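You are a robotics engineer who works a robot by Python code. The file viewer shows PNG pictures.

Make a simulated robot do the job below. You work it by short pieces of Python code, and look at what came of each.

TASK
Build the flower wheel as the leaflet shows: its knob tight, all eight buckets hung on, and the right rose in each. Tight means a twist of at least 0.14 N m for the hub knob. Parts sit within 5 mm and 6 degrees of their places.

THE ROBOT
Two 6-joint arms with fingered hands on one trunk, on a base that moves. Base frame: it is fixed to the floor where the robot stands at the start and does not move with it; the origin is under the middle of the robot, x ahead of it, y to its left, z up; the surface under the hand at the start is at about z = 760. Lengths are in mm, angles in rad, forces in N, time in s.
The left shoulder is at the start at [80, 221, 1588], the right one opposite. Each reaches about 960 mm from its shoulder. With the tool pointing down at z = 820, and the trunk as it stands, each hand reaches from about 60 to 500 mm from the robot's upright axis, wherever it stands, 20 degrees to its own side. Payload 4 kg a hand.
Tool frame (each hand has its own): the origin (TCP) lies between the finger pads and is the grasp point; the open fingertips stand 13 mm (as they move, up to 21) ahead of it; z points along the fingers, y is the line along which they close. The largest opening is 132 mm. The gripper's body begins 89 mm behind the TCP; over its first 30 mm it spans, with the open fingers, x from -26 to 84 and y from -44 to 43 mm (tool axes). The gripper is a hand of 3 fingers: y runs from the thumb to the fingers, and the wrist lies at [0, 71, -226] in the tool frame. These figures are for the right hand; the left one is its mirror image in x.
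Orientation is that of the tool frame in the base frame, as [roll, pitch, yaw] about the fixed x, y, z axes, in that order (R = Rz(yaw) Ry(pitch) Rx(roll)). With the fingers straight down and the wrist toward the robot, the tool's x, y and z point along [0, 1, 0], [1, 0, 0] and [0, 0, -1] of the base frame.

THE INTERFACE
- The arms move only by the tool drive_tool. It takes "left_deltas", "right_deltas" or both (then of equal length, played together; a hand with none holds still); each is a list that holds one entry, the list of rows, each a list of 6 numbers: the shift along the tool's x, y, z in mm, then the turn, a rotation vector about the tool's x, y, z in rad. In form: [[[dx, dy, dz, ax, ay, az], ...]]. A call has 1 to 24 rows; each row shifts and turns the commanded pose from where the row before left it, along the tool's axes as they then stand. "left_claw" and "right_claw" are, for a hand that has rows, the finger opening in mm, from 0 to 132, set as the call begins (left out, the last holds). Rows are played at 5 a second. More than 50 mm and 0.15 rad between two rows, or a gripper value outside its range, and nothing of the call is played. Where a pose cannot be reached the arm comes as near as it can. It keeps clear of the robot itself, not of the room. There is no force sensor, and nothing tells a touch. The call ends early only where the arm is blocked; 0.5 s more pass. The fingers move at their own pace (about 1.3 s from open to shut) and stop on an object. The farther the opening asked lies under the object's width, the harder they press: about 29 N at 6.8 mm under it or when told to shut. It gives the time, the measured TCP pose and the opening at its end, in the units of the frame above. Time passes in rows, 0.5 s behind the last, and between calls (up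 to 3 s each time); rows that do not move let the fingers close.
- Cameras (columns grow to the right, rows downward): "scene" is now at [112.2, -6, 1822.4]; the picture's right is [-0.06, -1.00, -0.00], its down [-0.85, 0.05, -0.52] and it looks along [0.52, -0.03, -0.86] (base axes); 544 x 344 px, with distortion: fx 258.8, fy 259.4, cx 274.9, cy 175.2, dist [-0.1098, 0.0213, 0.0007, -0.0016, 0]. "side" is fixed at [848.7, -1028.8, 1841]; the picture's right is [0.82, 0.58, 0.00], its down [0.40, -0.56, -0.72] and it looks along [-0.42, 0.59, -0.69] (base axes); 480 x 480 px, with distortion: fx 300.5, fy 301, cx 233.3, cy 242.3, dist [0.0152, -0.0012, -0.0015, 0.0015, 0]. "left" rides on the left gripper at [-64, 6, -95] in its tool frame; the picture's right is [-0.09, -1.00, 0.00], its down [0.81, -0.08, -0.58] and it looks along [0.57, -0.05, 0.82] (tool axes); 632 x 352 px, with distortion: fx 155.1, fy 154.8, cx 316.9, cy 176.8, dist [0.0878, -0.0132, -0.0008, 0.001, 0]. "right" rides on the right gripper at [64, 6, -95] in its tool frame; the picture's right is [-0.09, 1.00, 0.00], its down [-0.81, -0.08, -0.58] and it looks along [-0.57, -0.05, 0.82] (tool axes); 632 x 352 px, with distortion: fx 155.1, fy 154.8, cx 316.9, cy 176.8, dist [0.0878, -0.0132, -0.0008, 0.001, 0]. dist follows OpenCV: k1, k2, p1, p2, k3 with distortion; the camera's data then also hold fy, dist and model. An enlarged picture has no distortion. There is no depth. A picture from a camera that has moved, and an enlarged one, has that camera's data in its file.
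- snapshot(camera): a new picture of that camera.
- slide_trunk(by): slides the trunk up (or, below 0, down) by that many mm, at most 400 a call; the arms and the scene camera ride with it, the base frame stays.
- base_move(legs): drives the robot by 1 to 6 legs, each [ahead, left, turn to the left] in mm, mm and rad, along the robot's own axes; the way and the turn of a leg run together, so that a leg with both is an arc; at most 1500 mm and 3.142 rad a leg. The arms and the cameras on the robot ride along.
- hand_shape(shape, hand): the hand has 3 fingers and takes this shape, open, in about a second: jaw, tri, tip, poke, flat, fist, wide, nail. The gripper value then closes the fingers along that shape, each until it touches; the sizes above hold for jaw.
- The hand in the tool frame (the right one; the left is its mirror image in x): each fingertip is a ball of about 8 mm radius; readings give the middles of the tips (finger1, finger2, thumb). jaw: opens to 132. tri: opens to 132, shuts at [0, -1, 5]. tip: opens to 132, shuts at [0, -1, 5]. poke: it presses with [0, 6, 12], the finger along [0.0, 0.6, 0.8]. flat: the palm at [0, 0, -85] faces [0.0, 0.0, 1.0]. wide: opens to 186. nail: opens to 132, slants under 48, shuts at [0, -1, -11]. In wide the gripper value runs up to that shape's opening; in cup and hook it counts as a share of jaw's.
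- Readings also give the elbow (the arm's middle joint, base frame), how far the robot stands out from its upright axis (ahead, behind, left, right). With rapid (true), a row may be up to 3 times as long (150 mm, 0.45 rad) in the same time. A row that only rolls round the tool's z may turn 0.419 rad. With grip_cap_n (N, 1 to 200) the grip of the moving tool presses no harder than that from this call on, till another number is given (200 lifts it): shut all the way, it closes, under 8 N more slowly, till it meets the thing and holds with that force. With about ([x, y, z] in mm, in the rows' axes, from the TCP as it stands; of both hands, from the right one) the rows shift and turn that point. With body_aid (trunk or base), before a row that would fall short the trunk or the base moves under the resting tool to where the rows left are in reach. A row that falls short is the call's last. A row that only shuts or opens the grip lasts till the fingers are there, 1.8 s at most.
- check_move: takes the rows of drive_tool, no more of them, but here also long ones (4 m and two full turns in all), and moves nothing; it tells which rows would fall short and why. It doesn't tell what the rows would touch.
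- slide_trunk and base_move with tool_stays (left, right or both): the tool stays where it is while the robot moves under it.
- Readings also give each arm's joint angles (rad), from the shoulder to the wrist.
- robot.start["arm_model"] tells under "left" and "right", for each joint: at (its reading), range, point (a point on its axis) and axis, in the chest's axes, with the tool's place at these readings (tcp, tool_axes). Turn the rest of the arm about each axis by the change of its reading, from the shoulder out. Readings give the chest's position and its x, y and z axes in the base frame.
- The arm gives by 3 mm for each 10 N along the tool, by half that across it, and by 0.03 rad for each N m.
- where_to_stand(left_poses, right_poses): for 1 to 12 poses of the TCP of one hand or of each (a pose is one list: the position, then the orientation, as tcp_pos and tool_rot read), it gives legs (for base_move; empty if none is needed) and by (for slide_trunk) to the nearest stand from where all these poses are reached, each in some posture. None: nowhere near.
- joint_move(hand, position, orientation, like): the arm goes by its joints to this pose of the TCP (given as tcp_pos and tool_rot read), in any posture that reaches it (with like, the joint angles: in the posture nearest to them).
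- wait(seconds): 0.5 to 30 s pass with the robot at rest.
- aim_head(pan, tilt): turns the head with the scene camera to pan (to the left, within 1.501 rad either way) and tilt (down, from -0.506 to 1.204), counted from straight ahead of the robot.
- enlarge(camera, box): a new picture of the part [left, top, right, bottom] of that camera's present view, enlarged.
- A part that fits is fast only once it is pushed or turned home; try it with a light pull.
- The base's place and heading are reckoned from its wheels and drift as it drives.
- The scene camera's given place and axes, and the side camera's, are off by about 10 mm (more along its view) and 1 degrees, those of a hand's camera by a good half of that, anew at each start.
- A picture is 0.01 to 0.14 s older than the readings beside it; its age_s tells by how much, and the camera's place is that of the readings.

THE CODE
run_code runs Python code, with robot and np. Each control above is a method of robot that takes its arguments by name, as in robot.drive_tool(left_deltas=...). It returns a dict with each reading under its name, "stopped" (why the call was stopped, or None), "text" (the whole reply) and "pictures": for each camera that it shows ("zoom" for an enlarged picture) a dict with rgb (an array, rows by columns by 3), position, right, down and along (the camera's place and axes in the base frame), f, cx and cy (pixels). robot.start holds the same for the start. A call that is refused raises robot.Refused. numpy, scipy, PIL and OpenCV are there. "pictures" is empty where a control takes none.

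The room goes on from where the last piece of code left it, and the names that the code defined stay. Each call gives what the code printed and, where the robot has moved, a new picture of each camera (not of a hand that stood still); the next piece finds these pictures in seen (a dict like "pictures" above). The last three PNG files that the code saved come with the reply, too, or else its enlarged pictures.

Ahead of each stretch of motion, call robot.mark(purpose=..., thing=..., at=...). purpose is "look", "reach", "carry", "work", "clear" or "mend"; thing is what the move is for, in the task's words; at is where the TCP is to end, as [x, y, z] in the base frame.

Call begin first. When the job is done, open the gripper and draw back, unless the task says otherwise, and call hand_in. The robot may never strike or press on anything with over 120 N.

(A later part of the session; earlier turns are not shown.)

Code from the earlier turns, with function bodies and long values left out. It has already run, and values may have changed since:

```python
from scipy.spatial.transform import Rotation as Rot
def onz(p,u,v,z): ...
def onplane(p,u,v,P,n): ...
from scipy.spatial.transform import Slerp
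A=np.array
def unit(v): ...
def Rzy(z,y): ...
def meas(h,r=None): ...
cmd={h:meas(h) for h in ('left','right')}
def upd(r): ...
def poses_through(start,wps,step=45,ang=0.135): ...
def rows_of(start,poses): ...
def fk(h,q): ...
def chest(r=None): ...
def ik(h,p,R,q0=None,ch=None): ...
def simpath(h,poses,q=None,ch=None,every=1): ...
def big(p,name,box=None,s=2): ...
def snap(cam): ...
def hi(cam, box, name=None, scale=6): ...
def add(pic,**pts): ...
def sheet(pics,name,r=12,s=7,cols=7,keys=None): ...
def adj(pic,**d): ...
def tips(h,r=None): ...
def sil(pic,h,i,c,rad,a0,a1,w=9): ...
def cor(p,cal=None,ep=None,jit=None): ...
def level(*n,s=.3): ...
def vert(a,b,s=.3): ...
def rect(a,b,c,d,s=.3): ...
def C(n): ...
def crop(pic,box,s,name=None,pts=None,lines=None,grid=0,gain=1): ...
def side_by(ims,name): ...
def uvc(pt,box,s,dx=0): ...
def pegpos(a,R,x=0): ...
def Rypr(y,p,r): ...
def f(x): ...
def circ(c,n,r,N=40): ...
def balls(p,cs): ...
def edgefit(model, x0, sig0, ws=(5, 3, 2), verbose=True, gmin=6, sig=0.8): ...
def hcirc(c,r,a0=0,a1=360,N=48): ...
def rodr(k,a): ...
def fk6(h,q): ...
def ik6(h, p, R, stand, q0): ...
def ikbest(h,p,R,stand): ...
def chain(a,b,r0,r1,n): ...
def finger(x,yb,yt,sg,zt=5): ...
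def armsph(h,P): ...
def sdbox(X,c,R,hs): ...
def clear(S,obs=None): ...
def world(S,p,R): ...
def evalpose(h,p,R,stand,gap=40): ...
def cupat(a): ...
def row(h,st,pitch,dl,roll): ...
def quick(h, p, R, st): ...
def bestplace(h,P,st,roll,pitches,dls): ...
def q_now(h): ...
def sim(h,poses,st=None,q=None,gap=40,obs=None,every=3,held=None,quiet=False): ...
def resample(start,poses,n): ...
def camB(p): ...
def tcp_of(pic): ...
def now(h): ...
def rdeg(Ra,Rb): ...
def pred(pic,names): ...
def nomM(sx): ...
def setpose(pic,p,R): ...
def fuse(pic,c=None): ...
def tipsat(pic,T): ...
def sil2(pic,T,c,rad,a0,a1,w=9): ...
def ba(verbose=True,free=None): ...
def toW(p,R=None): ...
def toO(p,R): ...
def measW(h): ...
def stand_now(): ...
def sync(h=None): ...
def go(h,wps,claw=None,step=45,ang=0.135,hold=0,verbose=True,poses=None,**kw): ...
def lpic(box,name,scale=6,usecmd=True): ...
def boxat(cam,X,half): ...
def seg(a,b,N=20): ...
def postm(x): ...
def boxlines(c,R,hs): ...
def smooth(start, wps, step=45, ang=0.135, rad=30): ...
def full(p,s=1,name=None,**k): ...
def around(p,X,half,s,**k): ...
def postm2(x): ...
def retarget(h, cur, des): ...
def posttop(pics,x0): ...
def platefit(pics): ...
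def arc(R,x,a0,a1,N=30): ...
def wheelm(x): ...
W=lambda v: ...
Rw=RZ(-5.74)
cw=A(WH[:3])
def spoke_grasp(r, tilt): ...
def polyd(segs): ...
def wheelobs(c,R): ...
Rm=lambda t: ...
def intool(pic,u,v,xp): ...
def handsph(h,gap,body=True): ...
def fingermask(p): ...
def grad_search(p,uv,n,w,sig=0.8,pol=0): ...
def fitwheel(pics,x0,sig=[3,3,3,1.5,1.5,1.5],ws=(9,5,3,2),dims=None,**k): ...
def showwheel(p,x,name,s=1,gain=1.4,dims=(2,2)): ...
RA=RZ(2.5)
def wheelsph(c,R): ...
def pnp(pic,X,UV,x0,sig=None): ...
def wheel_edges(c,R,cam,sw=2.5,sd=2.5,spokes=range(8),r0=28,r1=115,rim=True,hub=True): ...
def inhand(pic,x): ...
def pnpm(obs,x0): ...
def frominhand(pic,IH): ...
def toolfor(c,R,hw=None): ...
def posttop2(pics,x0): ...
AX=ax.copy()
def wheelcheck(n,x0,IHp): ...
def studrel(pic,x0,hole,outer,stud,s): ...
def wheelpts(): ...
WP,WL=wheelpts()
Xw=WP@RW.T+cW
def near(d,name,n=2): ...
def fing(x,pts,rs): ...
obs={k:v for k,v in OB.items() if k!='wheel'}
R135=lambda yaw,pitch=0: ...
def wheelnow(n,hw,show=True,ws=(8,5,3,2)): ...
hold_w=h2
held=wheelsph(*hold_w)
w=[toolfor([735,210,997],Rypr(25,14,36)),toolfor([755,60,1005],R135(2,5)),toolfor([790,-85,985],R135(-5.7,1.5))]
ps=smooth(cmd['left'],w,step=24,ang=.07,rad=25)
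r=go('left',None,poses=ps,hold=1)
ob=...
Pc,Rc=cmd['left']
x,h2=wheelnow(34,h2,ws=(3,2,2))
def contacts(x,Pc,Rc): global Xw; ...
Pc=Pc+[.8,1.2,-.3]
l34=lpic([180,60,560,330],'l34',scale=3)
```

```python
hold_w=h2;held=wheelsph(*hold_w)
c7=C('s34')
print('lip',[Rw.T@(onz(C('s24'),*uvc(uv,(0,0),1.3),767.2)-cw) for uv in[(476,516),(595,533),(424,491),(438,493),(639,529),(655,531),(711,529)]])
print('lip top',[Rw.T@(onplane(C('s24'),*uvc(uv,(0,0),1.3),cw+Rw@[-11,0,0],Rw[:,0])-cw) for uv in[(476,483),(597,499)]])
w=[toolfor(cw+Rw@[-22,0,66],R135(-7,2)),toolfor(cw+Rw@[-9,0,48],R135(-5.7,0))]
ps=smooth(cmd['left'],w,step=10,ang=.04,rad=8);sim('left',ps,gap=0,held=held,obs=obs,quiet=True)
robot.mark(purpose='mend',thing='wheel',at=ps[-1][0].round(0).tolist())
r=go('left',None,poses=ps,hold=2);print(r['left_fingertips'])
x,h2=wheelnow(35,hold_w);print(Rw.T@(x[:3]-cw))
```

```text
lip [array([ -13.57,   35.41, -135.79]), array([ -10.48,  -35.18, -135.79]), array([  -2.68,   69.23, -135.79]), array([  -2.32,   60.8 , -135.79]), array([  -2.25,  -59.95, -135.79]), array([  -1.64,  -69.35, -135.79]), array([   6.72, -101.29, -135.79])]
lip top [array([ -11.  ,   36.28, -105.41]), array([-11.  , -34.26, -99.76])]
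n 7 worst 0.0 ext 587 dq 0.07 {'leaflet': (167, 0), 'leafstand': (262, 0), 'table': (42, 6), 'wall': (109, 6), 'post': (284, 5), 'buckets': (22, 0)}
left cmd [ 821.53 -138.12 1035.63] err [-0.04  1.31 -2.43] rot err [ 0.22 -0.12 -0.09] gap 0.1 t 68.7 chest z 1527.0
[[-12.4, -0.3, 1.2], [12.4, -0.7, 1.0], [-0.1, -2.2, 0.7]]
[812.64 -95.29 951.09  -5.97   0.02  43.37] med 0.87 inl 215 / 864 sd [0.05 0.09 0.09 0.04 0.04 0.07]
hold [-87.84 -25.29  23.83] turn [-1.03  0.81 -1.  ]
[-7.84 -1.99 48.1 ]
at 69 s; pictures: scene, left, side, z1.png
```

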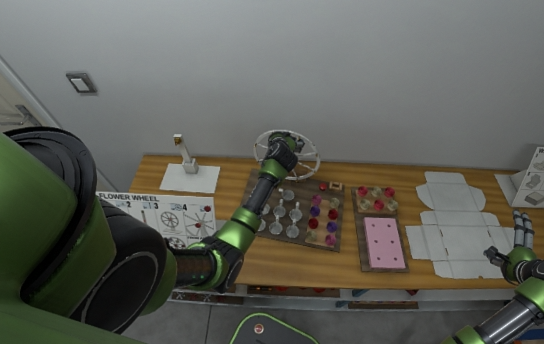

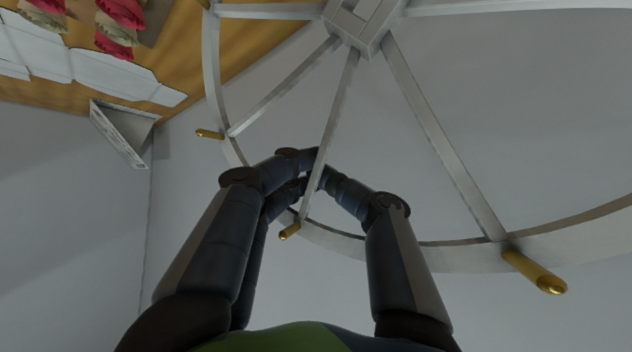

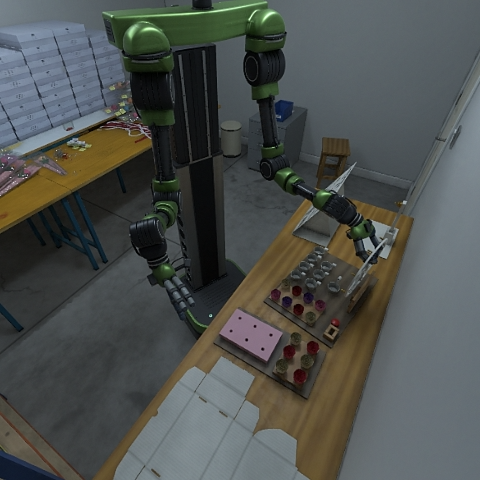

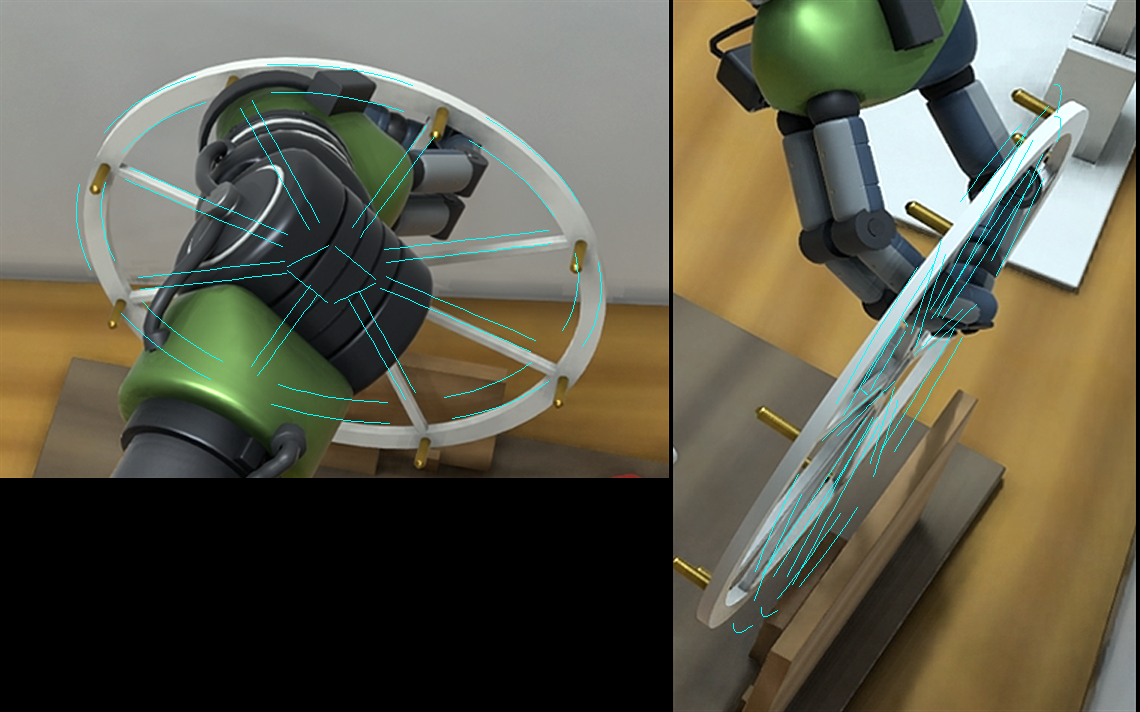

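```python
ob=[('s35',pegpos(a,130,-19.5),uvc(uv,(0,0),1.3)) for a,uv in[(112.5,(438,133)),(67.5,(577,267)),(22.5,(559,402)),(-22.5,(421,463)),(-112.5,(113,324)),(-157.5,(96,187))]]
ob+=[('d35',pegpos(a,130,-19.5),uvc(uv,(0,0),1.5,673)) for a,uv in[(157.5,(1018,95)),(112.5,(911,207)),(67.5,(761,412))]]
x=pnpm(ob,[810,-95,950,-10,3,45])
def holdof(x):
    Pc,Rc=cmd['left'];return (Rc.T@(x[:3]-[.8,1.2,-.3]-Pc),Rc.T@Rypr(*x[3:6]))
x,h2=wheelnow(36,holdof(x),ws=(3,2,2));print(rdeg(h2[1],hold_w[1]),Rw.T@(x[:3]-cw))
Pc,Rc=cmd['left'];Pc=Pc+[.8,1.2,-1.3];contacts(x,Pc,Rc)
```

```text
pnp [808.05 -98.7  950.49  -8.72   4.6   41.58] res 0.9
[808.39 -97.79 949.66  -8.83   4.45  41.47] med 0.43 inl 340 / 864 sd [0.03 0.05 0.06 0.03 0.02 0.04]
hold [-90.04 -20.73  22.99] turn [-0.09  0.18  0.03]
[-5.55 -2.12 -2.44] [-11.81  -4.9   46.66]
f1 spoke112.5/84 -2.4 tool [-13.  -1.  -7.]
f1 rim102.0/124/-3 21.0 tool [ 19.  28. -15.]
f1 peg112.5/-18 (axis) 25.1 tool [ 19.  17. -42.]
f2 rim103.5/124/-3 -2.7 tool [ 19.  25. -17.]
f2 spoke112.5/110 2.9 tool [ 10.   5. -17.]
f2 peg112.5/-18 (axis) 7.7 tool [ 19.  17. -42.]
th rim138.0/124/-3 -2.6 tool [ 10. -40. -50.]
th spoke112.5/92 2.5 tool [ -6.  -3. -12.]
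th spoke157.5/106 21.9 tool [-22. -66. -46.]
at 69 s; pictures: z1.png
```

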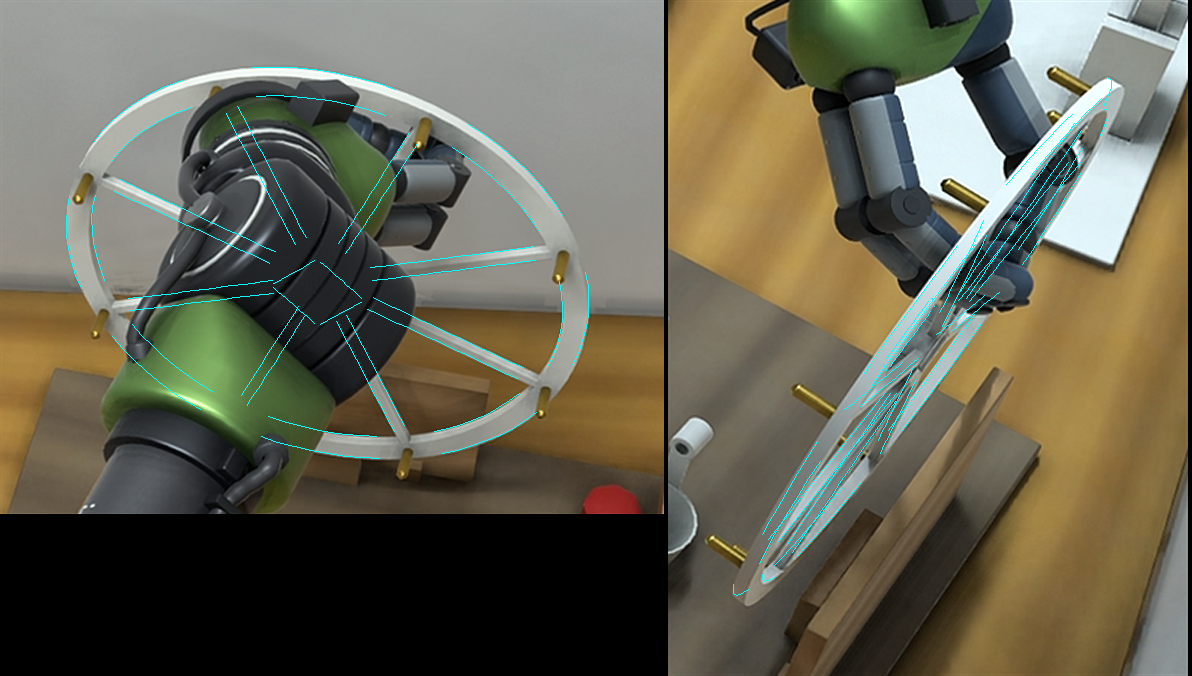

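```python
hold_w=h2
w=[toolfor(cw+Rw@[0.5,0,44],Rypr(-5.7,-1,46))]
robot.mark(purpose='mend',thing='wheel',at=w[0][0].round(0).tolist())
r=go('left',w,step=4,ang=.03,hold=2);print(r['left_fingertips'])
x,h2=wheelnow(37,hold_w);print(Rw.T@(x[:3]-cw))
```

```text
left cmd [ 828.37 -138.36 1031.01] err [ 1.02  1.8  -1.31] rot err [ 0.32 -0.3  -0.29] gap 0.1 t 70.2 chest z 1527.0
[[-12.4, -0.3, 1.2], [12.4, -0.7, 1.0], [-0.1, -2.2, 0.7]]
[821.14 -92.34 948.04  -5.55  -0.52  45.7 ] med 0.86 inl 229 / 864 sd [0.04 0.08 0.09 0.04 0.03 0.06]
hold [-89.47 -21.01  21.43] turn [-0.18 -0.31 -0.46]
[ 0.32  1.79 45.05]
at 70 s; pictures: scene, left, side, z1.png
```

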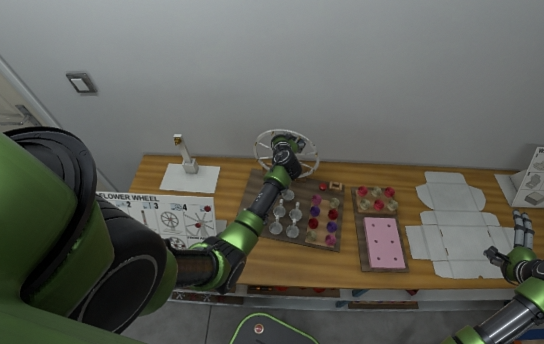

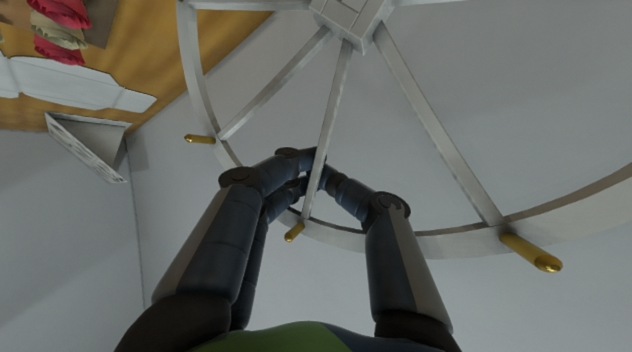

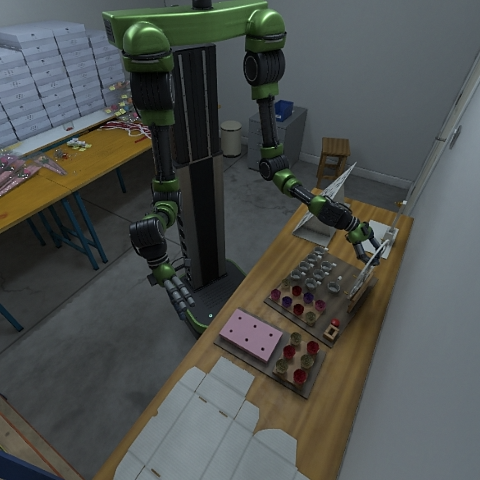

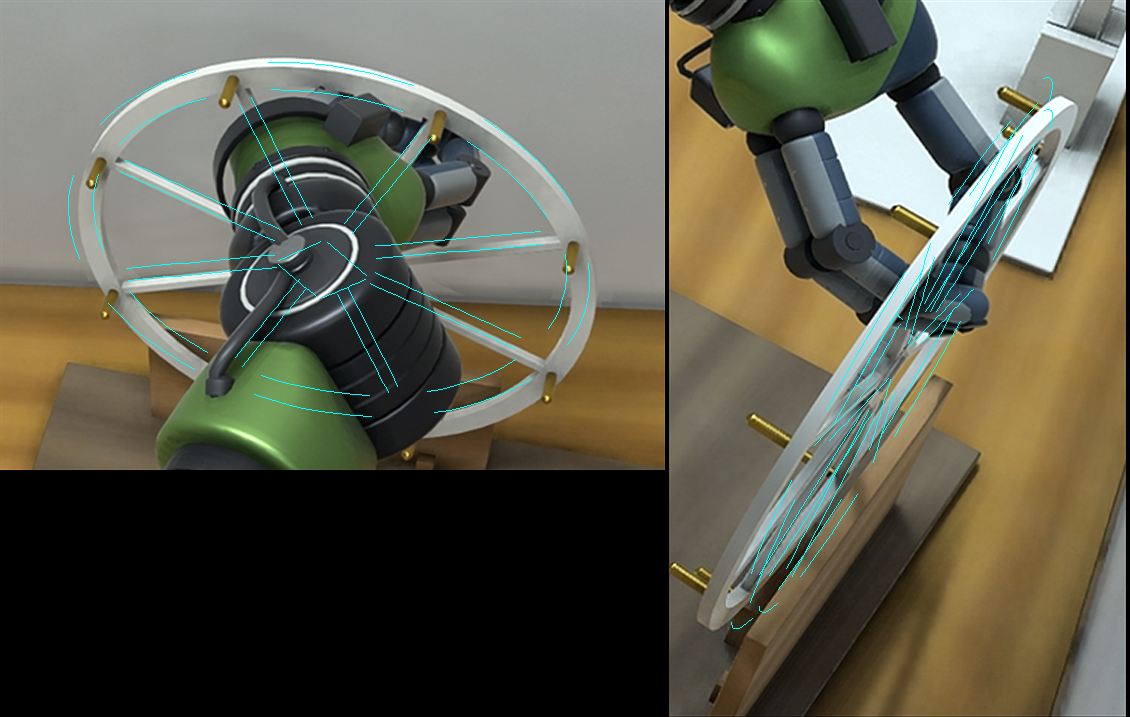

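```python
ob=[('s37',pegpos(a,130,-19.5),uvc(uv,(0,0),1.3)) for a,uv in[(157.5,(224,103)),(112.5,(433,138)),(67.5,(569,269)),(22.5,(546,398)),(-112.5,(105,314)),(-157.5,(91,183))]]
ob+=[('d37',pegpos(a,130,-19.5),uvc(uv,(0,0),1.5,669)) for a,uv in[(157.5,(1003,93)),(112.5,(895,211)),(67.5,(753,420)),(22.5,(675,569))]]
x=pnpm(ob,[815,-95,945,-8,3,45])
x,h2=wheelnow(38,holdof(x),ws=(3,2,2));print(rdeg(h2[1],hold_w[1]),Rw.T@(x[:3]-cw))
Pc,Rc=cmd['left'];Pc=Pc+[.8,1.2,-1.3];contacts(x,Pc,Rc)
R_=Rypr(*x[3:6]);P_=(arc(136,3,0,360,361)@R_.T+x[:3]-cw)@Rw;low=P_[P_[:,2]<-43];print('bottom',P_[P_[:,2].argmin()],'max x under wall top',low[low[:,0].argmax()])
```

```text
pnp [818.1  -96.24 945.25  -8.3    2.82  43.19] res 1.1
[818.25 -95.94 944.9   -8.16   3.19  43.33] med 0.56 inl 368 / 864 sd [0.04 0.05 0.06 0.03 0.03 0.04]
hold [-91.79 -16.    22.36] turn [ 0.05 -0.41 -0.06]
[-4.62 -2.24 -2.03] [-2.19 -2.08 41.9 ]
f1 spoke112.5/84 -3.0 tool [-13.  -1.  -6.]
f1 rim100.5/124/-3 22.0 tool [ 19.  28. -14.]
f1 peg112.5/-18 (axis) 28.4 tool [ 21.  12. -41.]
f2 rim103.5/124/-3 -1.7 tool [ 20.  22. -17.]
f2 spoke112.5/108 2.7 tool [  9.   3. -15.]
f2 peg112.5/-18 (axis) 11.6 tool [ 21.  12. -41.]
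th rim136.5/124/-3 -1.1 tool [ 11. -42. -44.]
th spoke112.5/94 0.6 tool [ -4.  -4. -12.]
th spoke157.5/106 24.8 tool [-23. -69. -40.]
bottom [ -6.73  -1.11 -94.05] max x under wall top [  0.56 104.08 -43.11]
at 70 s; pictures: z1.png
```

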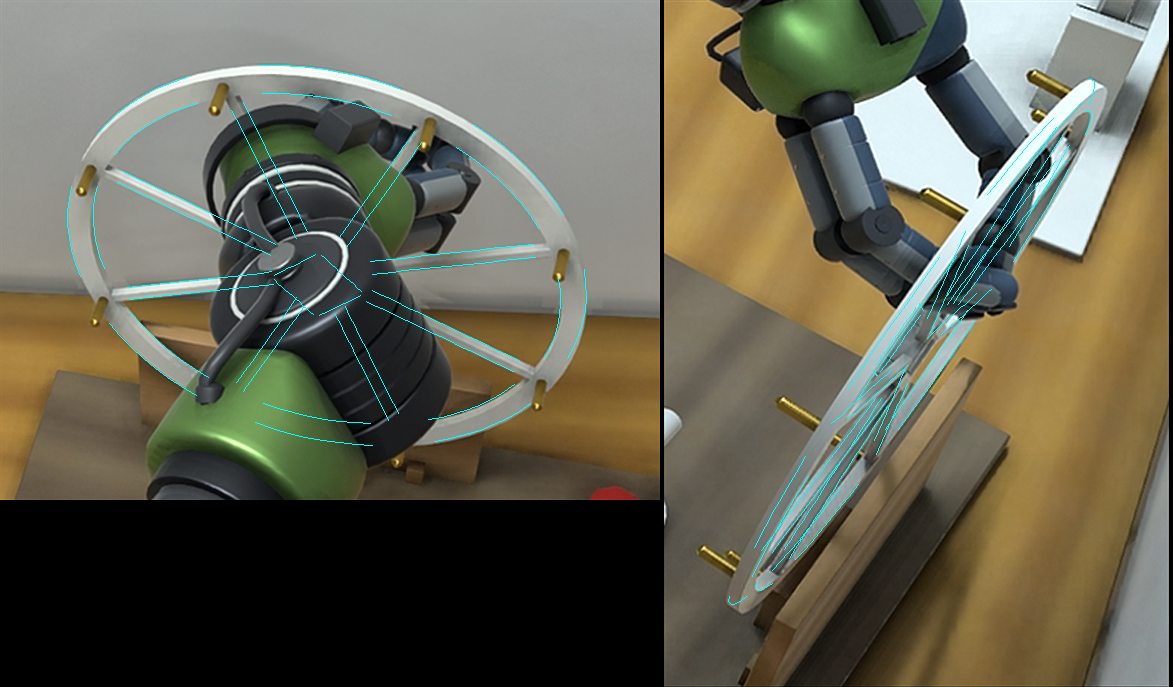

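```python
hold_w=h2
w=[(*toolfor(cw+Rw@[6,0,43],Rypr(-3.8,-3.3,46)),3.5),(*toolfor(cw+Rw@[6.5,0,20],Rypr(-3.6,-3.5,46)),7),(*toolfor(cw+Rw@[6,0,-3],Rypr(-3.6,-3.3,46)),8)]
ps=poses_through(cmd['left'],w,ang=.04);sim('left',ps,gap=0,obs=obs,quiet=True)
robot.mark(purpose='mend',thing='wheel',at=ps[-1][0].round(0).tolist())
r=go('left',None,poses=ps);print(r['left_fingertips'])
x,h2=wheelnow(39,holdof(np.r_[cw,-5.7,0,45]),ws=(5,3,2));print(Rw.T@(x[:3]-cw))
```

```text
n 11 worst 0.0 ext 648 dq 0.07 {'leaflet': (171, 10), 'leafstand': (264, 10), 'table': (182, 10), 'wall': (104, 10), 'post': (395, 0), 'buckets': (126, 10)}
left cmd [ 830.84 -138.28  985.22] err [ 1.44  1.01 -1.42] rot err [-0.01 -0.13  0.12] gap 0.1 t 72.9 chest z 1527.1
[[-12.4, -0.3, 1.2], [12.4, -0.7, 1.0], [-0.1, -2.2, 0.7]]
[821.   -94.69 903.31  -5.67  -0.91  44.33] med 0.82 inl 199 / 864 sd [0.05 0.1  0.11 0.04 0.04 0.07]
hold [-90.31 -12.96  15.72] turn [ 0.11  1.06 -0.39]
[ 0.42 -0.56  0.32]
at 73 s; pictures: scene, left, side, z1.png
```

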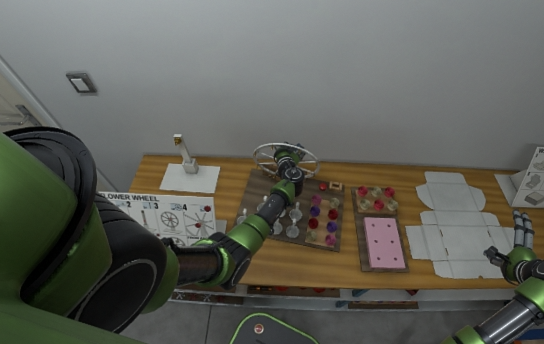

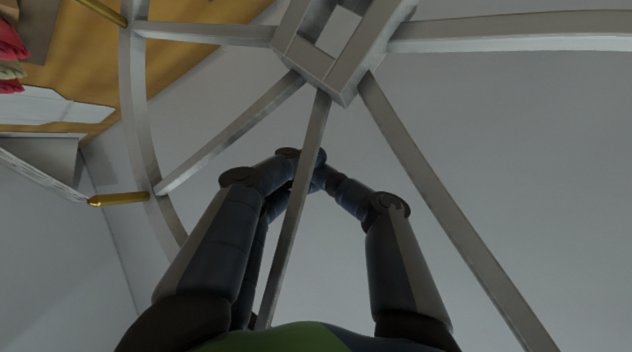

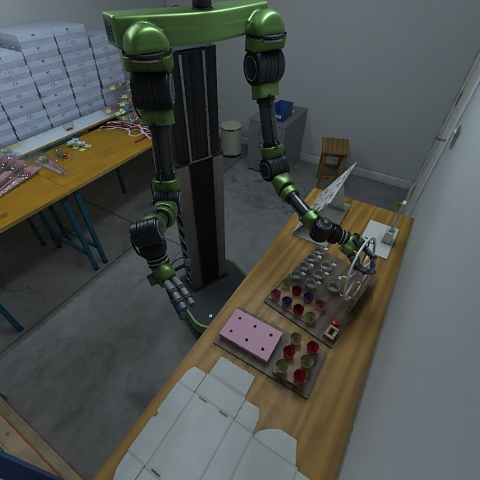

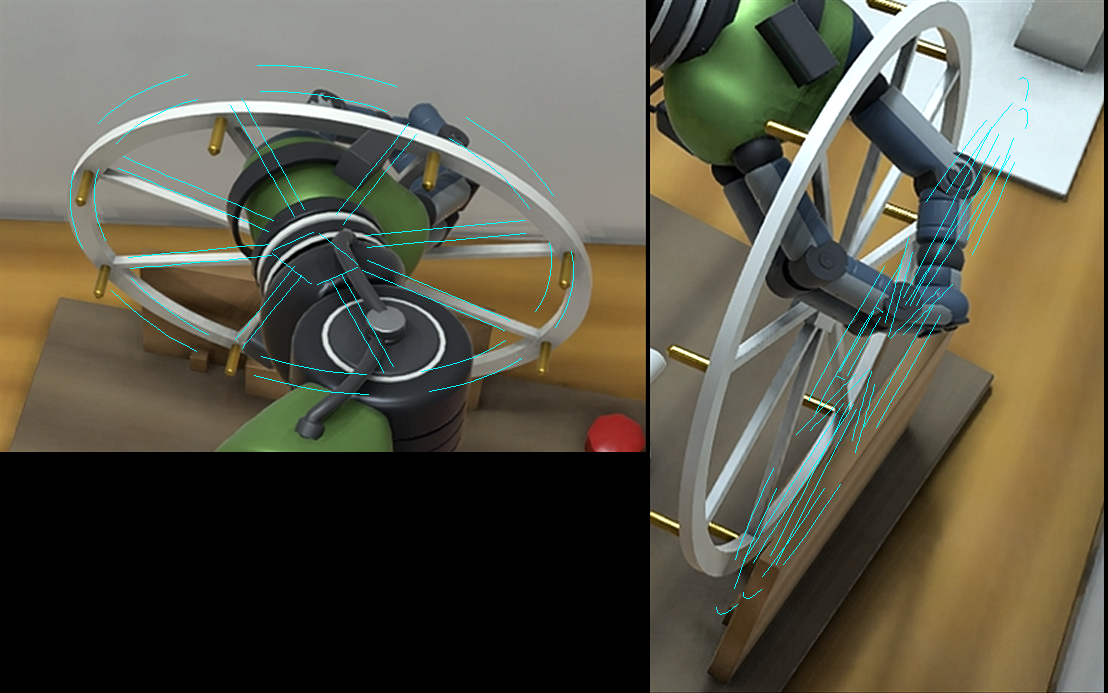

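```python
ob=[('s39',pegpos(a,130,-19.5),uvc(uv,(0,0),1.3)) for a,uv in[(157.5,(214,150)),(112.5,(429,185)),(67.5,(565,283)),(22.5,(542,371)),(-67.5,(231,371)),(-112.5,(99,294)),(-157.5,(81,201))]]
ob+=[('d39',pegpos(a,130,-19.5),uvc(uv,(0,0),1.5,650)) for a,uv in[(112.5,(771,127)),(67.5,(673,351))]]
x=pnpm(ob,[800,-95,930,-6,-15,45])
x,h2=wheelnow(40,holdof(x),ws=(3,2,2));print(Rw.T@(x[:3]-cw))
Pc,Rc=cmd['left'];Pc=Pc+[.8,1.2,-1.3];contacts(x,Pc,Rc);near(np.linalg.norm((Xw-Pc)@Rc-[0,0,-122],axis=1)-40,'palm')
R_=Rypr(*x[3:6])
for xx in(-3,3):
    P_=(arc(136,xx,0,360,361)@R_.T+x[:3]-cw)@Rw;print('bottom',xx,P_[P_[:,2].argmin()],P_[(P_[:,2]<0)&(np.abs(np.abs(P_[:,1])-35)<1.2)])
print([(Rw.T@(x[:3]+R_@pegpos(a,130,-8)-cw)).round(1) for a in(-22.5,-67.5)])
d=hi('side',[335,265,375,320],'d40z');s=hi('scene',[258,158,312,192],'s40z');side_by([full(s,2.5,gain=1.6),full(d,2.2,gain=2.2)],'z0.png')
```

```text
pnp [792.6  -99.88 932.11  -5.71  -9.27  44.91] res 0.8
[792.31 -99.38 932.21  -5.79  -9.22  44.96] med 0.48 inl 379 / 864 sd [0.04 0.06 0.06 0.02 0.02 0.05]
hold [-73.04  -2.88 -20.07] turn [-0.07 -0.04  0.06]
[-27.66  -8.1   29.22]
f1 spoke112.5/78 8.0 tool [ -6.  15. -58.]
f1 spoke67.5/62 13.9 tool [-30.  42. -22.]
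f1 peg112.5/-18 (axis) 32.1 tool [ 31.  28. -95.]
f2 spoke112.5/102 0.9 tool [ 15.  19. -69.]
f2 peg112.5/-18 (axis) 8.2 tool [ 31.  28. -95.]
f2 rim106.5/124/-3 10.3 tool [ 34.  33. -74.]
th rim142.5/124/-3 7.7 tool [ 17. -38. -99.]
th spoke157.5/92 9.4 tool [-15. -49. -77.]
th peg157.5/-10 (axis) 27.1 tool [  -1.  -65. -110.]
palm rim132.0/124/-3 1.7 tool [ 26. -18. -95.]
palm peg112.5/-18 (axis) 10.2 tool [ 31.  28. -95.]
bottom -3 [  -8.82   -8.22 -105.5 ] [[  -9.96   36.06  -98.22]
 [  -9.85   33.81  -98.96]
 [  -9.25  -34.17 -103.02]]
bottom 3 [  -2.9    -8.23 -104.54] [[  -4.04   36.06  -97.26]
 [  -3.92   33.81  -98.  ]
 [  -3.33  -34.17 -102.05]]
[array([-16.4, -57.9, -90.6]), array([-16.3,  41.5, -90.6])]
at 73 s; pictures: z1.png, z0.png
```

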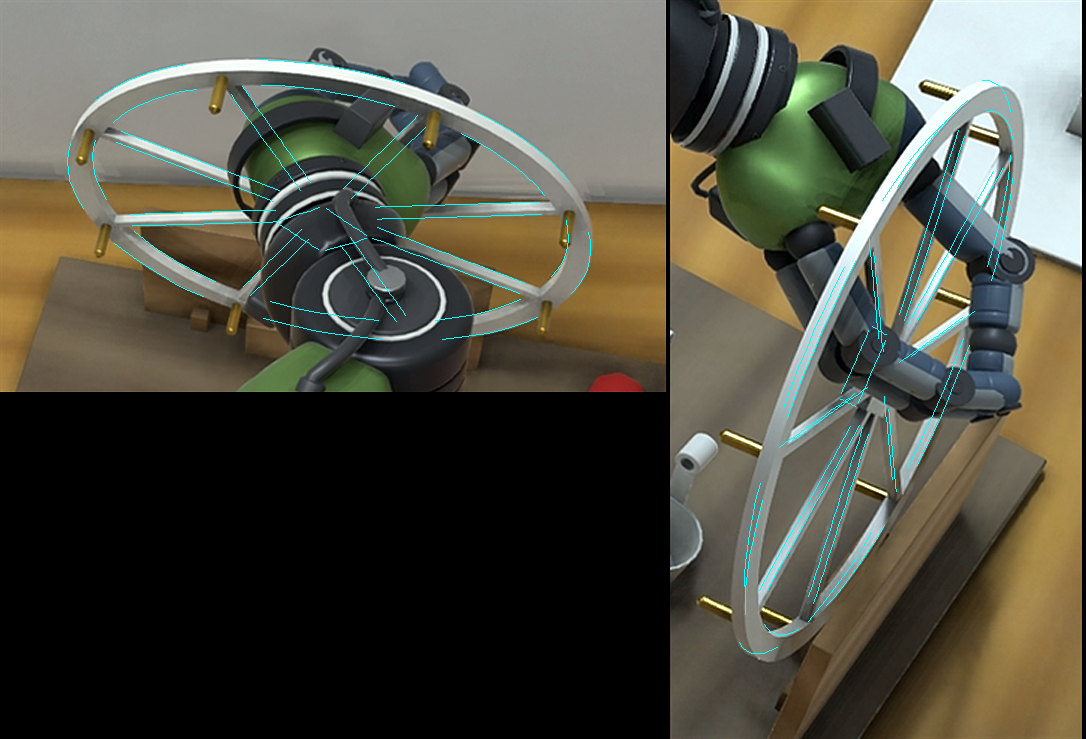

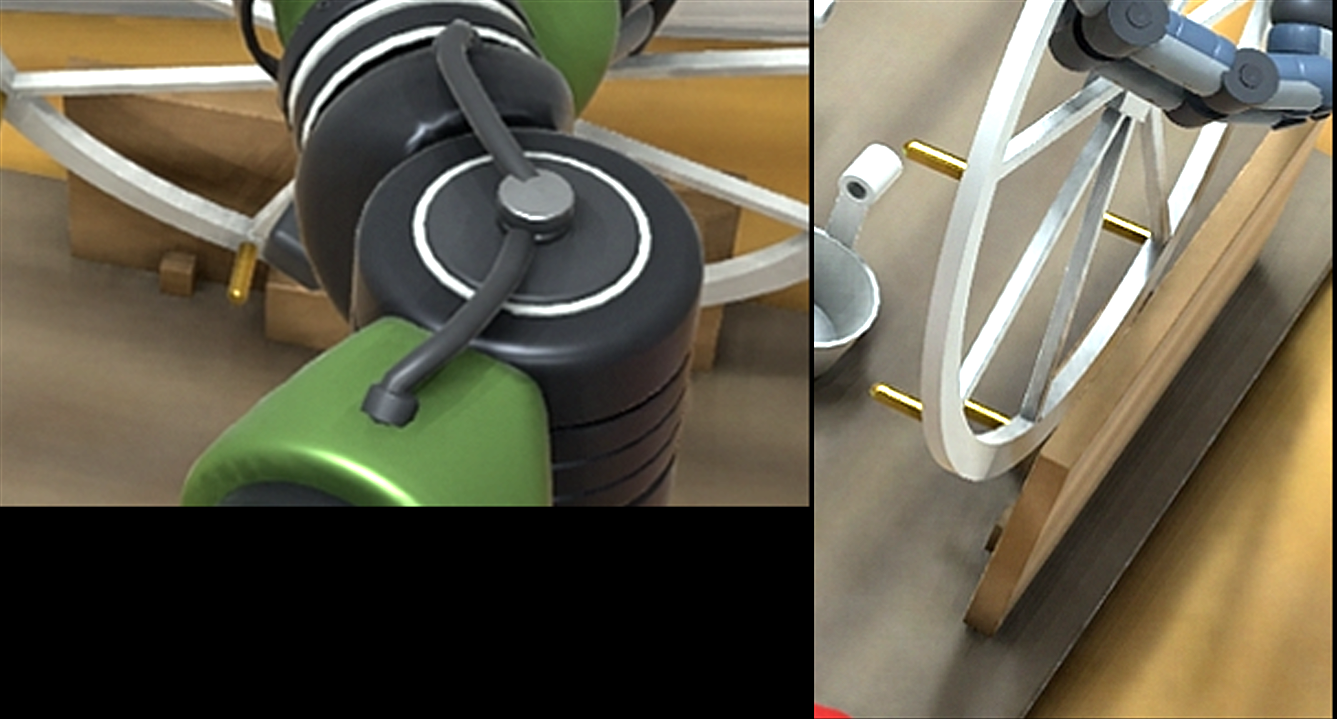

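```python
XL=x.copy();RL0=Rypr(*XL[3:6]);bot=XL[:3]+RL0@pegpos(-45,136)
def leanpose(th):
    R=Rypr(XL[3],th,XL[5]);return bot-R@pegpos(-45,136),R
F1=fing(-12,[(-.6,.5),(21,-14),(36,-44),(27,-92)],[8.5,10,11.5]);F2=fing(12,[(-.8,1),(21,-14),(36,-44),(27,-92)],[8.5,10,11.5]);TH=fing(0,[(-2.2,.7),(-20,-13),(-39,-43),(-30,-92)],[8.8,11,12.5])
def palm(X):
    ax=A([30,45,36.]);v=(X-[0,0,-121])/ax;k=np.linalg.norm(v,axis=1);return (k-1)*k/np.linalg.norm(v/ax,axis=1)
CAMB=polyd([([-66,6,-104],[-30,6,-112],15),([-66,6,-104],[-66,6,-104.1],20)])
WRAD=A([3.0 if l.startswith('peg') else 0 for l in WL])
def gaps(P,R,c,Rw_):
    Xt=(WP@Rw_.T+c-P)@R;m=np.linalg.norm(Xt-[0,0,-60],axis=1)<115;Xt=Xt[m];ii=np.nonzero(m)[0];o={}
    for n,f_ in(('f1',F1),('f2',F2),('th',TH),('palm',palm),('cam',CAMB)):
        d=f_(Xt)-WRAD[ii]
        for kind in('rim','spoke','peg','hub'):
            k=A([WL[i].startswith(kind) for i in ii])
            if k.any():
                j=np.argmin(np.where(k,d,1e9));o[n+'-'+kind]=(round(float(d[j]),1),WL[ii[j]],Xt[j].round(0))
    return o
def show(o,lim=9): print({k:(v[0],v[1],int(v[2][2])) for k,v in o.items() if v[0]<lim})
def hookpose(zr=-73,rT=111.0,aT=120.6,rF=112.0,pitch=0):
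    # tool pose in the wheel's frame: thumb in the corner of spoke and rim, outer finger under the rim
    yT=np.interp(zr,[-92,-43],[-30,-39]);yF=np.interp(zr,[-92,-44],[27,36]);T=pegpos(aT,rT);L=np.hypot(12,yF-yT)
    aF=aT-np.degrees(np.arccos((rT**2+rF**2-L*L)/(2*rT*rF)));F=pegpos(aF,rF);u=unit(F-T);up=np.cross(u,[1,0,0]);up*=np.sign(up[2])
    al=np.arctan2(12,yF-yT);y=u*np.cos(al)-up*np.sin(al);R=Rzy([1,0,0],y);R=Rot.from_rotvec(-u*np.radians(pitch)).as_matrix()@R
    return T-R@[0,yT,zr],R
hp,hR=hookpose();print(hp,hR.round(2));show(gaps(hp,hR,np.zeros(3),np.eye(3)),16)
P0,R0=cmd['left'];P0=P0+[.8,1.2,-1.3];show(gaps(P0,R0,*leanpose(XL[4])),16)
c1,R1=leanpose(-3);print(c1+R1@hp,(R1@hR).round(2),R0.round(2),evalpose('left',c1+R1@hp,R1@hR,stand_now(),0))
print(evalpose('left',AX+RA@hp,RA@hR,stand_now(),0),evalpose('left',AX+RA@(hp-[90,0,0]),RA@hR,stand_now(),0))
```

```text
[73.   23.09 97.79] [[ 0.    0.    1.  ]
 [ 0.07 -1.    0.  ]
 [ 1.    0.07  0.  ]]
{'f1-spoke': (11.3, 'spoke67.5/84', -70), 'f2-rim': (0.5, 'rim87.0/124/3', -70), 'th-rim': (0.3, 'rim121.5/124/3', -70), 'th-spoke': (0.0, 'spoke112.5/110', -76), 'th-peg': (9.1, 'peg112.5/-18 (axis)', -91), 'palm-spoke': (11.0, 'spoke112.5/102', -76), 'palm-peg': (6.7, 'peg112.5/-18 (axis)', -91), 'cam-spoke': (8.6, 'spoke112.5/34', -76), 'cam-hub': (6.6, 'hub', -82)}
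{'f1-spoke': (8.0, 'spoke112.5/78', -58), 'f2-rim': (10.3, 'rim106.5/124/-3', -74), 'f2-spoke': (0.9, 'spoke112.5/102', -69), 'f2-peg': (5.2, 'peg112.5/-18 (axis)', -95), 'th-rim': (7.7, 'rim142.5/124/-3', -99), 'th-spoke': (9.4, 'spoke157.5/92', -77), 'palm-rim': (5.8, 'rim136.5/124/-3', -97), 'palm-peg': (11.1, 'peg112.5/-18 (axis)', -95)}
[ 869.66 -160.26 1023.  ] [[-0.11 -0.04  0.99]
 [-0.65 -0.75 -0.1 ]
 [ 0.75 -0.66  0.05]] [[ 0.33 -0.44  0.83]
 [-0.4  -0.87 -0.3 ]
 [ 0.86 -0.23 -0.46]] (array([-0.17,  0.46,  0.59, -2.31, -1.33,  0.18]), np.float64(40.556825023366756), np.float64(720.9667983062167), 206.37176661337227)
(array([ 0.79,  0.41,  0.95, -2.05, -0.33,  0.57]), np.float64(0.0034030459520942658), np.float64(672.1254573946666), 53.25082178273918) (array([ 0.87,  0.15,  1.33, -1.8 , -0.22,  0.29]), np.float64(0.011396316419766345), np.float64(612.2050687149177), 21.64427982692996)
at 73 s; pictures: none, as the robot has not moved
```

```python
def hookpose(zr=-73,rT=111.0,aT=120.6,rF=112.0,pitch=0):
    yT=np.interp(zr,[-92,-43],[-30,-39]);yF=np.interp(zr,[-92,-44],[27,36]);T=pegpos(aT,rT);L=np.hypot(12,yF-yT)
    aF=aT-np.degrees(np.arccos((rT**2+rF**2-L*L)/(2*rT*rF)));F=pegpos(aF,rF);u=unit(F-T);up=np.cross(u,[1,0,0]);up*=np.sign(up[2])
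    al=np.arctan2(12,yF-yT);y=u*np.cos(al)-up*np.sin(al);R=Rzy([1,0,0],y);R=Rot.from_rotvec(unit(np.cross(up,[1,0,0]))*np.radians(pitch)).as_matrix()@R
    return T-R@[0,yT,zr],R
for zr in(-76,-80,-84):
  for pitch in(14,):
    hp,hR=hookpose(zr,110,121,111,pitch);print(zr,pitch,hp,hR[:,2]);show(gaps(hp,hR,np.zeros(3),np.eye(3)),10)
    c1,R1=leanpose(-3);print('  ',[ (lambda v:(v[0].round(1),round(v[1]),round(v[2]),round(v[3])))(evalpose('left',P,R,stand_now(),0)) for P,R in[(c1+R1@hp,R1@hR),(AX+RA@hp,RA@hR),(AX+RA@(hp-[45,0,0]),RA@hR)]])
```

```text
-76 14 [72.25 19.09 79.12] [ 0.97 -0.06 -0.23]
{'f1-spoke': (9.5, 'spoke67.5/82', -64), 'f2-rim': (0.6, 'rim88.5/124/-3', -82), 'th-rim': (0.9, 'rim120.0/124/-3', -82), 'th-spoke': (0.5, 'spoke112.5/110', -79), 'th-peg': (6.9, 'peg112.5/-16 (axis)', -97), 'palm-rim': (9.8, 'rim106.5/124/-3', -83), 'palm-spoke': (8.2, 'spoke112.5/110', -79), 'palm-peg': (-1.4, 'peg112.5/-18 (axis)', -99)}
   [(array([-0.2,  0.5,  0.5, -2.1, -1.3, -0. ]), 26, 720, 229), (array([ 0.8,  0.4,  1.1, -1. , -0.3, -0.6]), 0, 655, 78), (array([ 0.8,  0.3,  1.3, -0.8, -0.3, -0.9]), 0, 623, 61)]
-80 14 [76.13 19.45 78.26] [ 0.97 -0.06 -0.23]
{'f2-rim': (0.6, 'rim88.5/124/-3', -86), 'th-rim': (0.9, 'rim120.0/124/-3', -86), 'th-spoke': (0.5, 'spoke112.5/110', -83), 'th-peg': (8.0, 'peg112.5/-12 (axis)', -97), 'palm-rim': (6.7, 'rim106.5/124/-3', -87), 'palm-spoke': (4.2, 'spoke112.5/108', -83), 'palm-peg': (-3.8, 'peg112.5/-18 (axis)', -103)}
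   [(array([-0.2,  0.5,  0.5, -2.1, -1.3, -0. ]), 28, 720, 229), (array([ 0.8,  0.4,  1. , -1. , -0.3, -0.6]), 0, 659, 79), (array([ 0.8,  0.3,  1.2, -0.8, -0.3, -0.9]), 0, 627, 61)]
-84 14 [80.01 19.79 77.4 ] [ 0.97 -0.07 -0.23]
{'f2-rim': (0.6, 'rim90.0/124/-3', -90), 'th-rim': (0.9, 'rim120.0/124/-3', -90), 'th-spoke': (0.5, 'spoke112.5/110', -87), 'th-peg': (9.1, 'peg112.5/-8 (axis)', -97), 'palm-rim': (3.7, 'rim108.0/124/-3', -91), 'palm-spoke': (0.2, 'spoke112.5/108', -87), 'palm-peg': (-5.9, 'peg112.5/-18 (axis)', -107)}
   [(array([-0.2,  0.6,  0.5, -2.1, -1.3, -0. ]), 30, 720, 229), (array([ 0.8,  0.4,  1. , -1.1, -0.3, -0.5]), 0, 662, 79), (array([ 0.8,  0.3,  1.2, -0.8, -0.3, -0.8]), 0, 630, 62)]
at 73 s; pictures: none, as the robot has not moved
```

```python
hp,hR=hookpose(-73.5,108.5,122,109,14)   # 2-3 mm under the rim
c1,R1=leanpose(-3);P1,Rh1=c1+R1@hp,R1@hR
ref=A([0,0,-75.])
def interp(t,bump=np.zeros(3)):
    R=Slerp([0,1],Rot.from_matrix([R0,Rh1]))(t).as_matrix();c=(P0+R0@ref)*(1-t)+(P1+Rh1@ref)*t+A(bump)*4*t*(1-t);return c-R@ref,R
def lean(P,R):
    best=None
    for th in np.arange(-16,4,.5):
        o=gaps(P,R,*leanpose(th));m=min(v[0] for v in o.values())
        if m>=0: return th,o
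        if best is None or m>best[0]: best=(m,th,o)
    return -99+best[1]*0,best[2]
print(P0+R0@ref,P1+Rh1@ref)
for t in np.linspace(0,1,9):
    th,o=lean(*interp(t));print(round(t,2),th,end=' ');show(o,7)
st=stand_now();st2=(st[0],st[1],st[2]-60,st[3])
q=sim('left',[interp(t) for t in np.linspace(0,1,9)],st2,gap=0,obs=obs,every=2)
```

```text
[ 769.08 -114.23 1018.4 ] [ 794.54 -149.84 1018.01]
0.0 -9.5 {'f2-spoke': (0.2, 'spoke112.5/104', -70), 'f2-peg': (4.7, 'peg112.5/-18 (axis)', -96), 'palm-rim': (4.6, 'rim136.5/124/-3', -98)}
0.12 -10.0 {'f1-spoke': (6.1, 'spoke112.5/80', -66), 'f2-spoke': (0.4, 'spoke112.5/106', -78), 'f2-peg': (4.9, 'peg112.5/-18 (axis)', -102), 'th-rim': (6.4, 'rim139.5/124/-3', -103), 'palm-rim': (0.8, 'rim133.5/124/-3', -101), 'palm-peg': (3.6, 'peg112.5/-18 (axis)', -102)}
0.25 -9.5 {'f2-rim': (6.4, 'rim105.0/124/-3', -84), 'f2-spoke': (3.7, 'spoke112.5/106', -81), 'th-rim': (5.9, 'rim136.5/124/-3', -102), 'palm-rim': (1.1, 'rim130.5/124/-3', -100), 'palm-spoke': (6.2, 'spoke112.5/108', -83), 'palm-peg': (0.2, 'peg112.5/-18 (axis)', -105)}
0.38 -8.0 {'th-rim': (5.9, 'rim133.5/124/-3', -97), 'palm-rim': (5.5, 'rim127.5/124/-3', -95), 'palm-spoke': (6.8, 'spoke112.5/106', -81), 'palm-peg': (0.2, 'peg112.5/-18 (axis)', -104)}
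0.5 -6.5 {'th-rim': (6.7, 'rim132.0/124/-3', -92), 'palm-peg': (0.9, 'peg112.5/-18 (axis)', -102)}
0.62 -5.5 {'f2-rim': (6.7, 'rim94.5/124/-3', -78), 'th-rim': (6.3, 'rim129.0/124/-3', -88), 'palm-peg': (0.5, 'peg112.5/-18 (axis)', -101)}
0.75 -4.5 {'f2-rim': (5.7, 'rim91.5/124/-3', -77), 'th-rim': (5.6, 'rim126.0/124/-3', -85), 'palm-peg': (0.7, 'peg112.5/-18 (axis)', -100)}
0.88 -3.5 {'f2-rim': (4.4, 'rim90.0/124/-3', -78), 'th-rim': (4.4, 'rim124.5/124/-3', -81), 'th-spoke': (6.5, 'spoke112.5/106', -76), 'palm-peg': (1.4, 'peg112.5/-18 (axis)', -98)}
1.0 -3.0 {'f2-rim': (2.6, 'rim88.5/124/-3', -80), 'th-rim': (2.4, 'rim121.5/124/-3', -80), 'th-spoke': (2.1, 'spoke112.5/108', -77), 'palm-peg': (1.0, 'peg112.5/-18 (axis)', -97)}
0 [ 832. -137.  984.] q [-0.1   0.22  1.35 -1.29 -0.8  -0.71] e 0.0 ext 608 lf 160
2 [ 842. -139.  988.] q [-0.13  0.26  1.23 -1.52 -0.88 -0.54] e 0.0 ext 629 lf 169
4 [ 852. -142.  993.] q [-0.17  0.32  1.09 -1.73 -0.98 -0.39] e 0.0 ext 652 lf 175
6 [ 861. -145.  999.] q [-0.19  0.4   0.91 -1.9  -1.12 -0.27] e 0.0 ext 677 lf 182
8 [ 869. -148. 1006.] q [-0.21  0.52  0.65 -2.04 -1.28 -0.14] e 0.0 ext 704 lf 193
n 9 worst 0.0 ext 704 dq 0.15 {'leaflet': (160, 0), 'leafstand': (238, 0), 'table': (174, 8), 'wall': (69, 8), 'post': (394, 0), 'buckets': (120, 7)}
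at 73 s; pictures: none, as the robot has not moved
```

```python
robot.mark(purpose='mend',thing='wheel',at=cmd['left'][0].round(0).tolist())
r=upd(robot.slide_trunk(by=-65,tool_stays='left'));print(r['stopped'],r['chest position'],measW('left')[0]-cmd['left'][0],rdeg(measW('left')[1],cmd['left'][1]),toW(*now('left'))[0]-cmd['left'][0])
x,h2=wheelnow(41,holdof(XL),ws=(5,3,2));print(Rw.T@(x[:3]-cw))
```

```text
None [48.8, -114.4, 1463.3] [0.54 0.52 0.38] [-0.02 -0.21 -0.18] [ 2.25 -0.35  0.7 ]
[792.28 -99.34 932.42  -5.76  -9.29  45.01] med 0.51 inl 371 / 864 sd [0.04 0.05 0.06 0.02 0.02 0.04]
hold [-72.89  -2.95 -20.2 ] turn [0.08 0.03 0.04]
[-27.69  -8.06  29.43]
at 75 s; pictures: scene, right, side, z1.png
```

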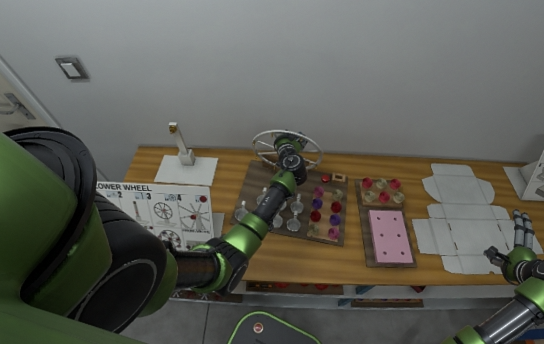

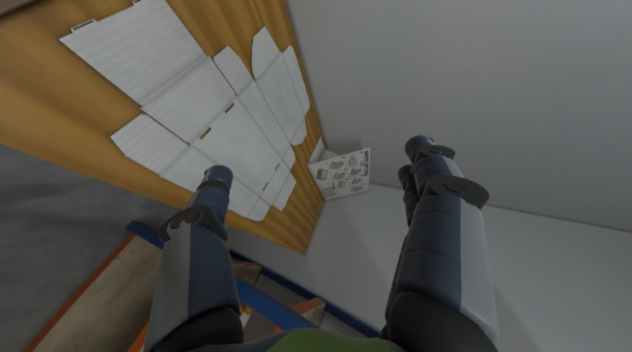

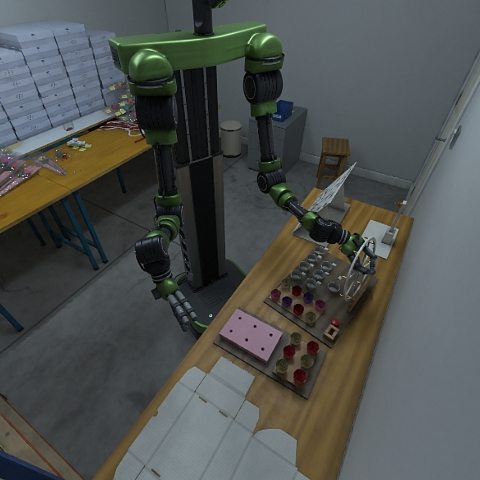

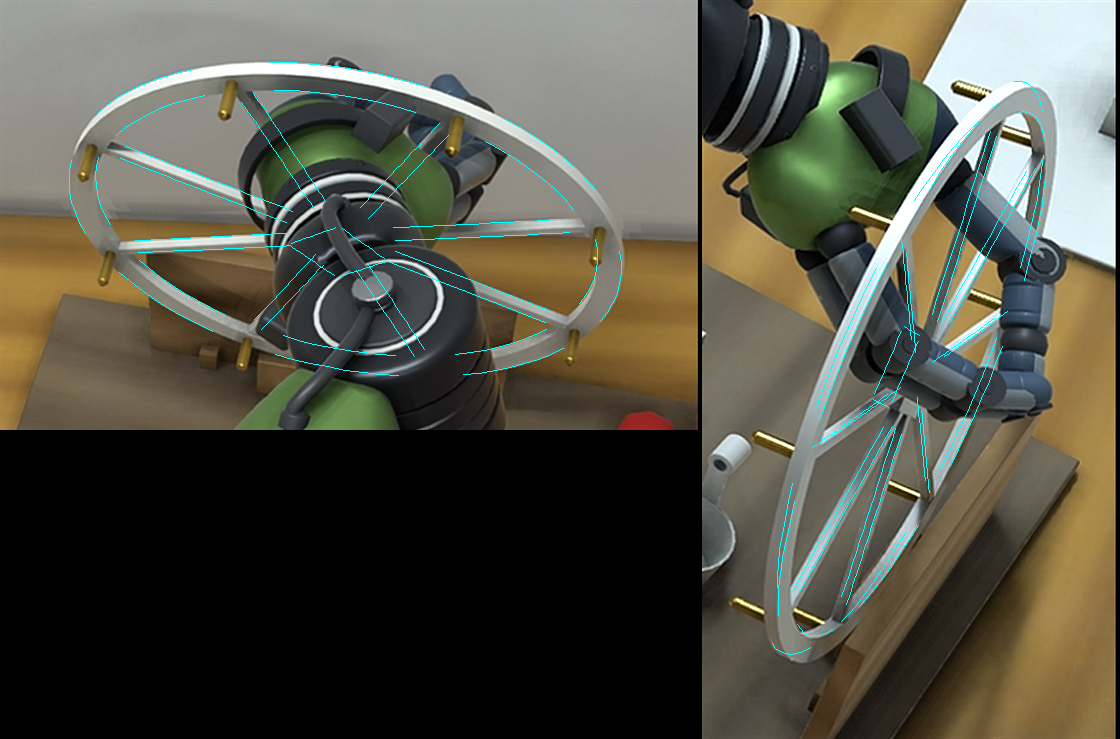

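```python
ps=[(p-[.8,1.2,-1.3],R) for p,R in [interp(t) for t in np.linspace(0,1,11)[1:]]]
robot.mark(purpose='mend',thing='wheel',at=ps[-1][0].round(0).tolist())
r=go('left',None,poses=ps)
x,h2=wheelnow(42,holdof(np.r_[leanpose(-3)[0],XL[3],-3,XL[5]]),ws=(6,4,3,2));print(Rw.T@(x[:3]-cw))
```

```text
left cmd [ 867.77 -149.45 1007.41] err [ 1.46  1.8  -0.01] rot err [ 0.22 -0.28 -0.2 ] gap 0.1 t 77.1 chest z 1463.4
[ 804.49 -102.38  933.78   -4.31   -3.24   46.  ] med 0.68 inl 216 / 864 sd [0.05 0.08 0.1  0.05 0.04 0.06]
hold [-93.2   18.32 -50.66] turn [ 1.51 -0.83  0.75]
[-15.24  -9.86  30.79]
at 77 s; pictures: scene, left, side, z1.png
```

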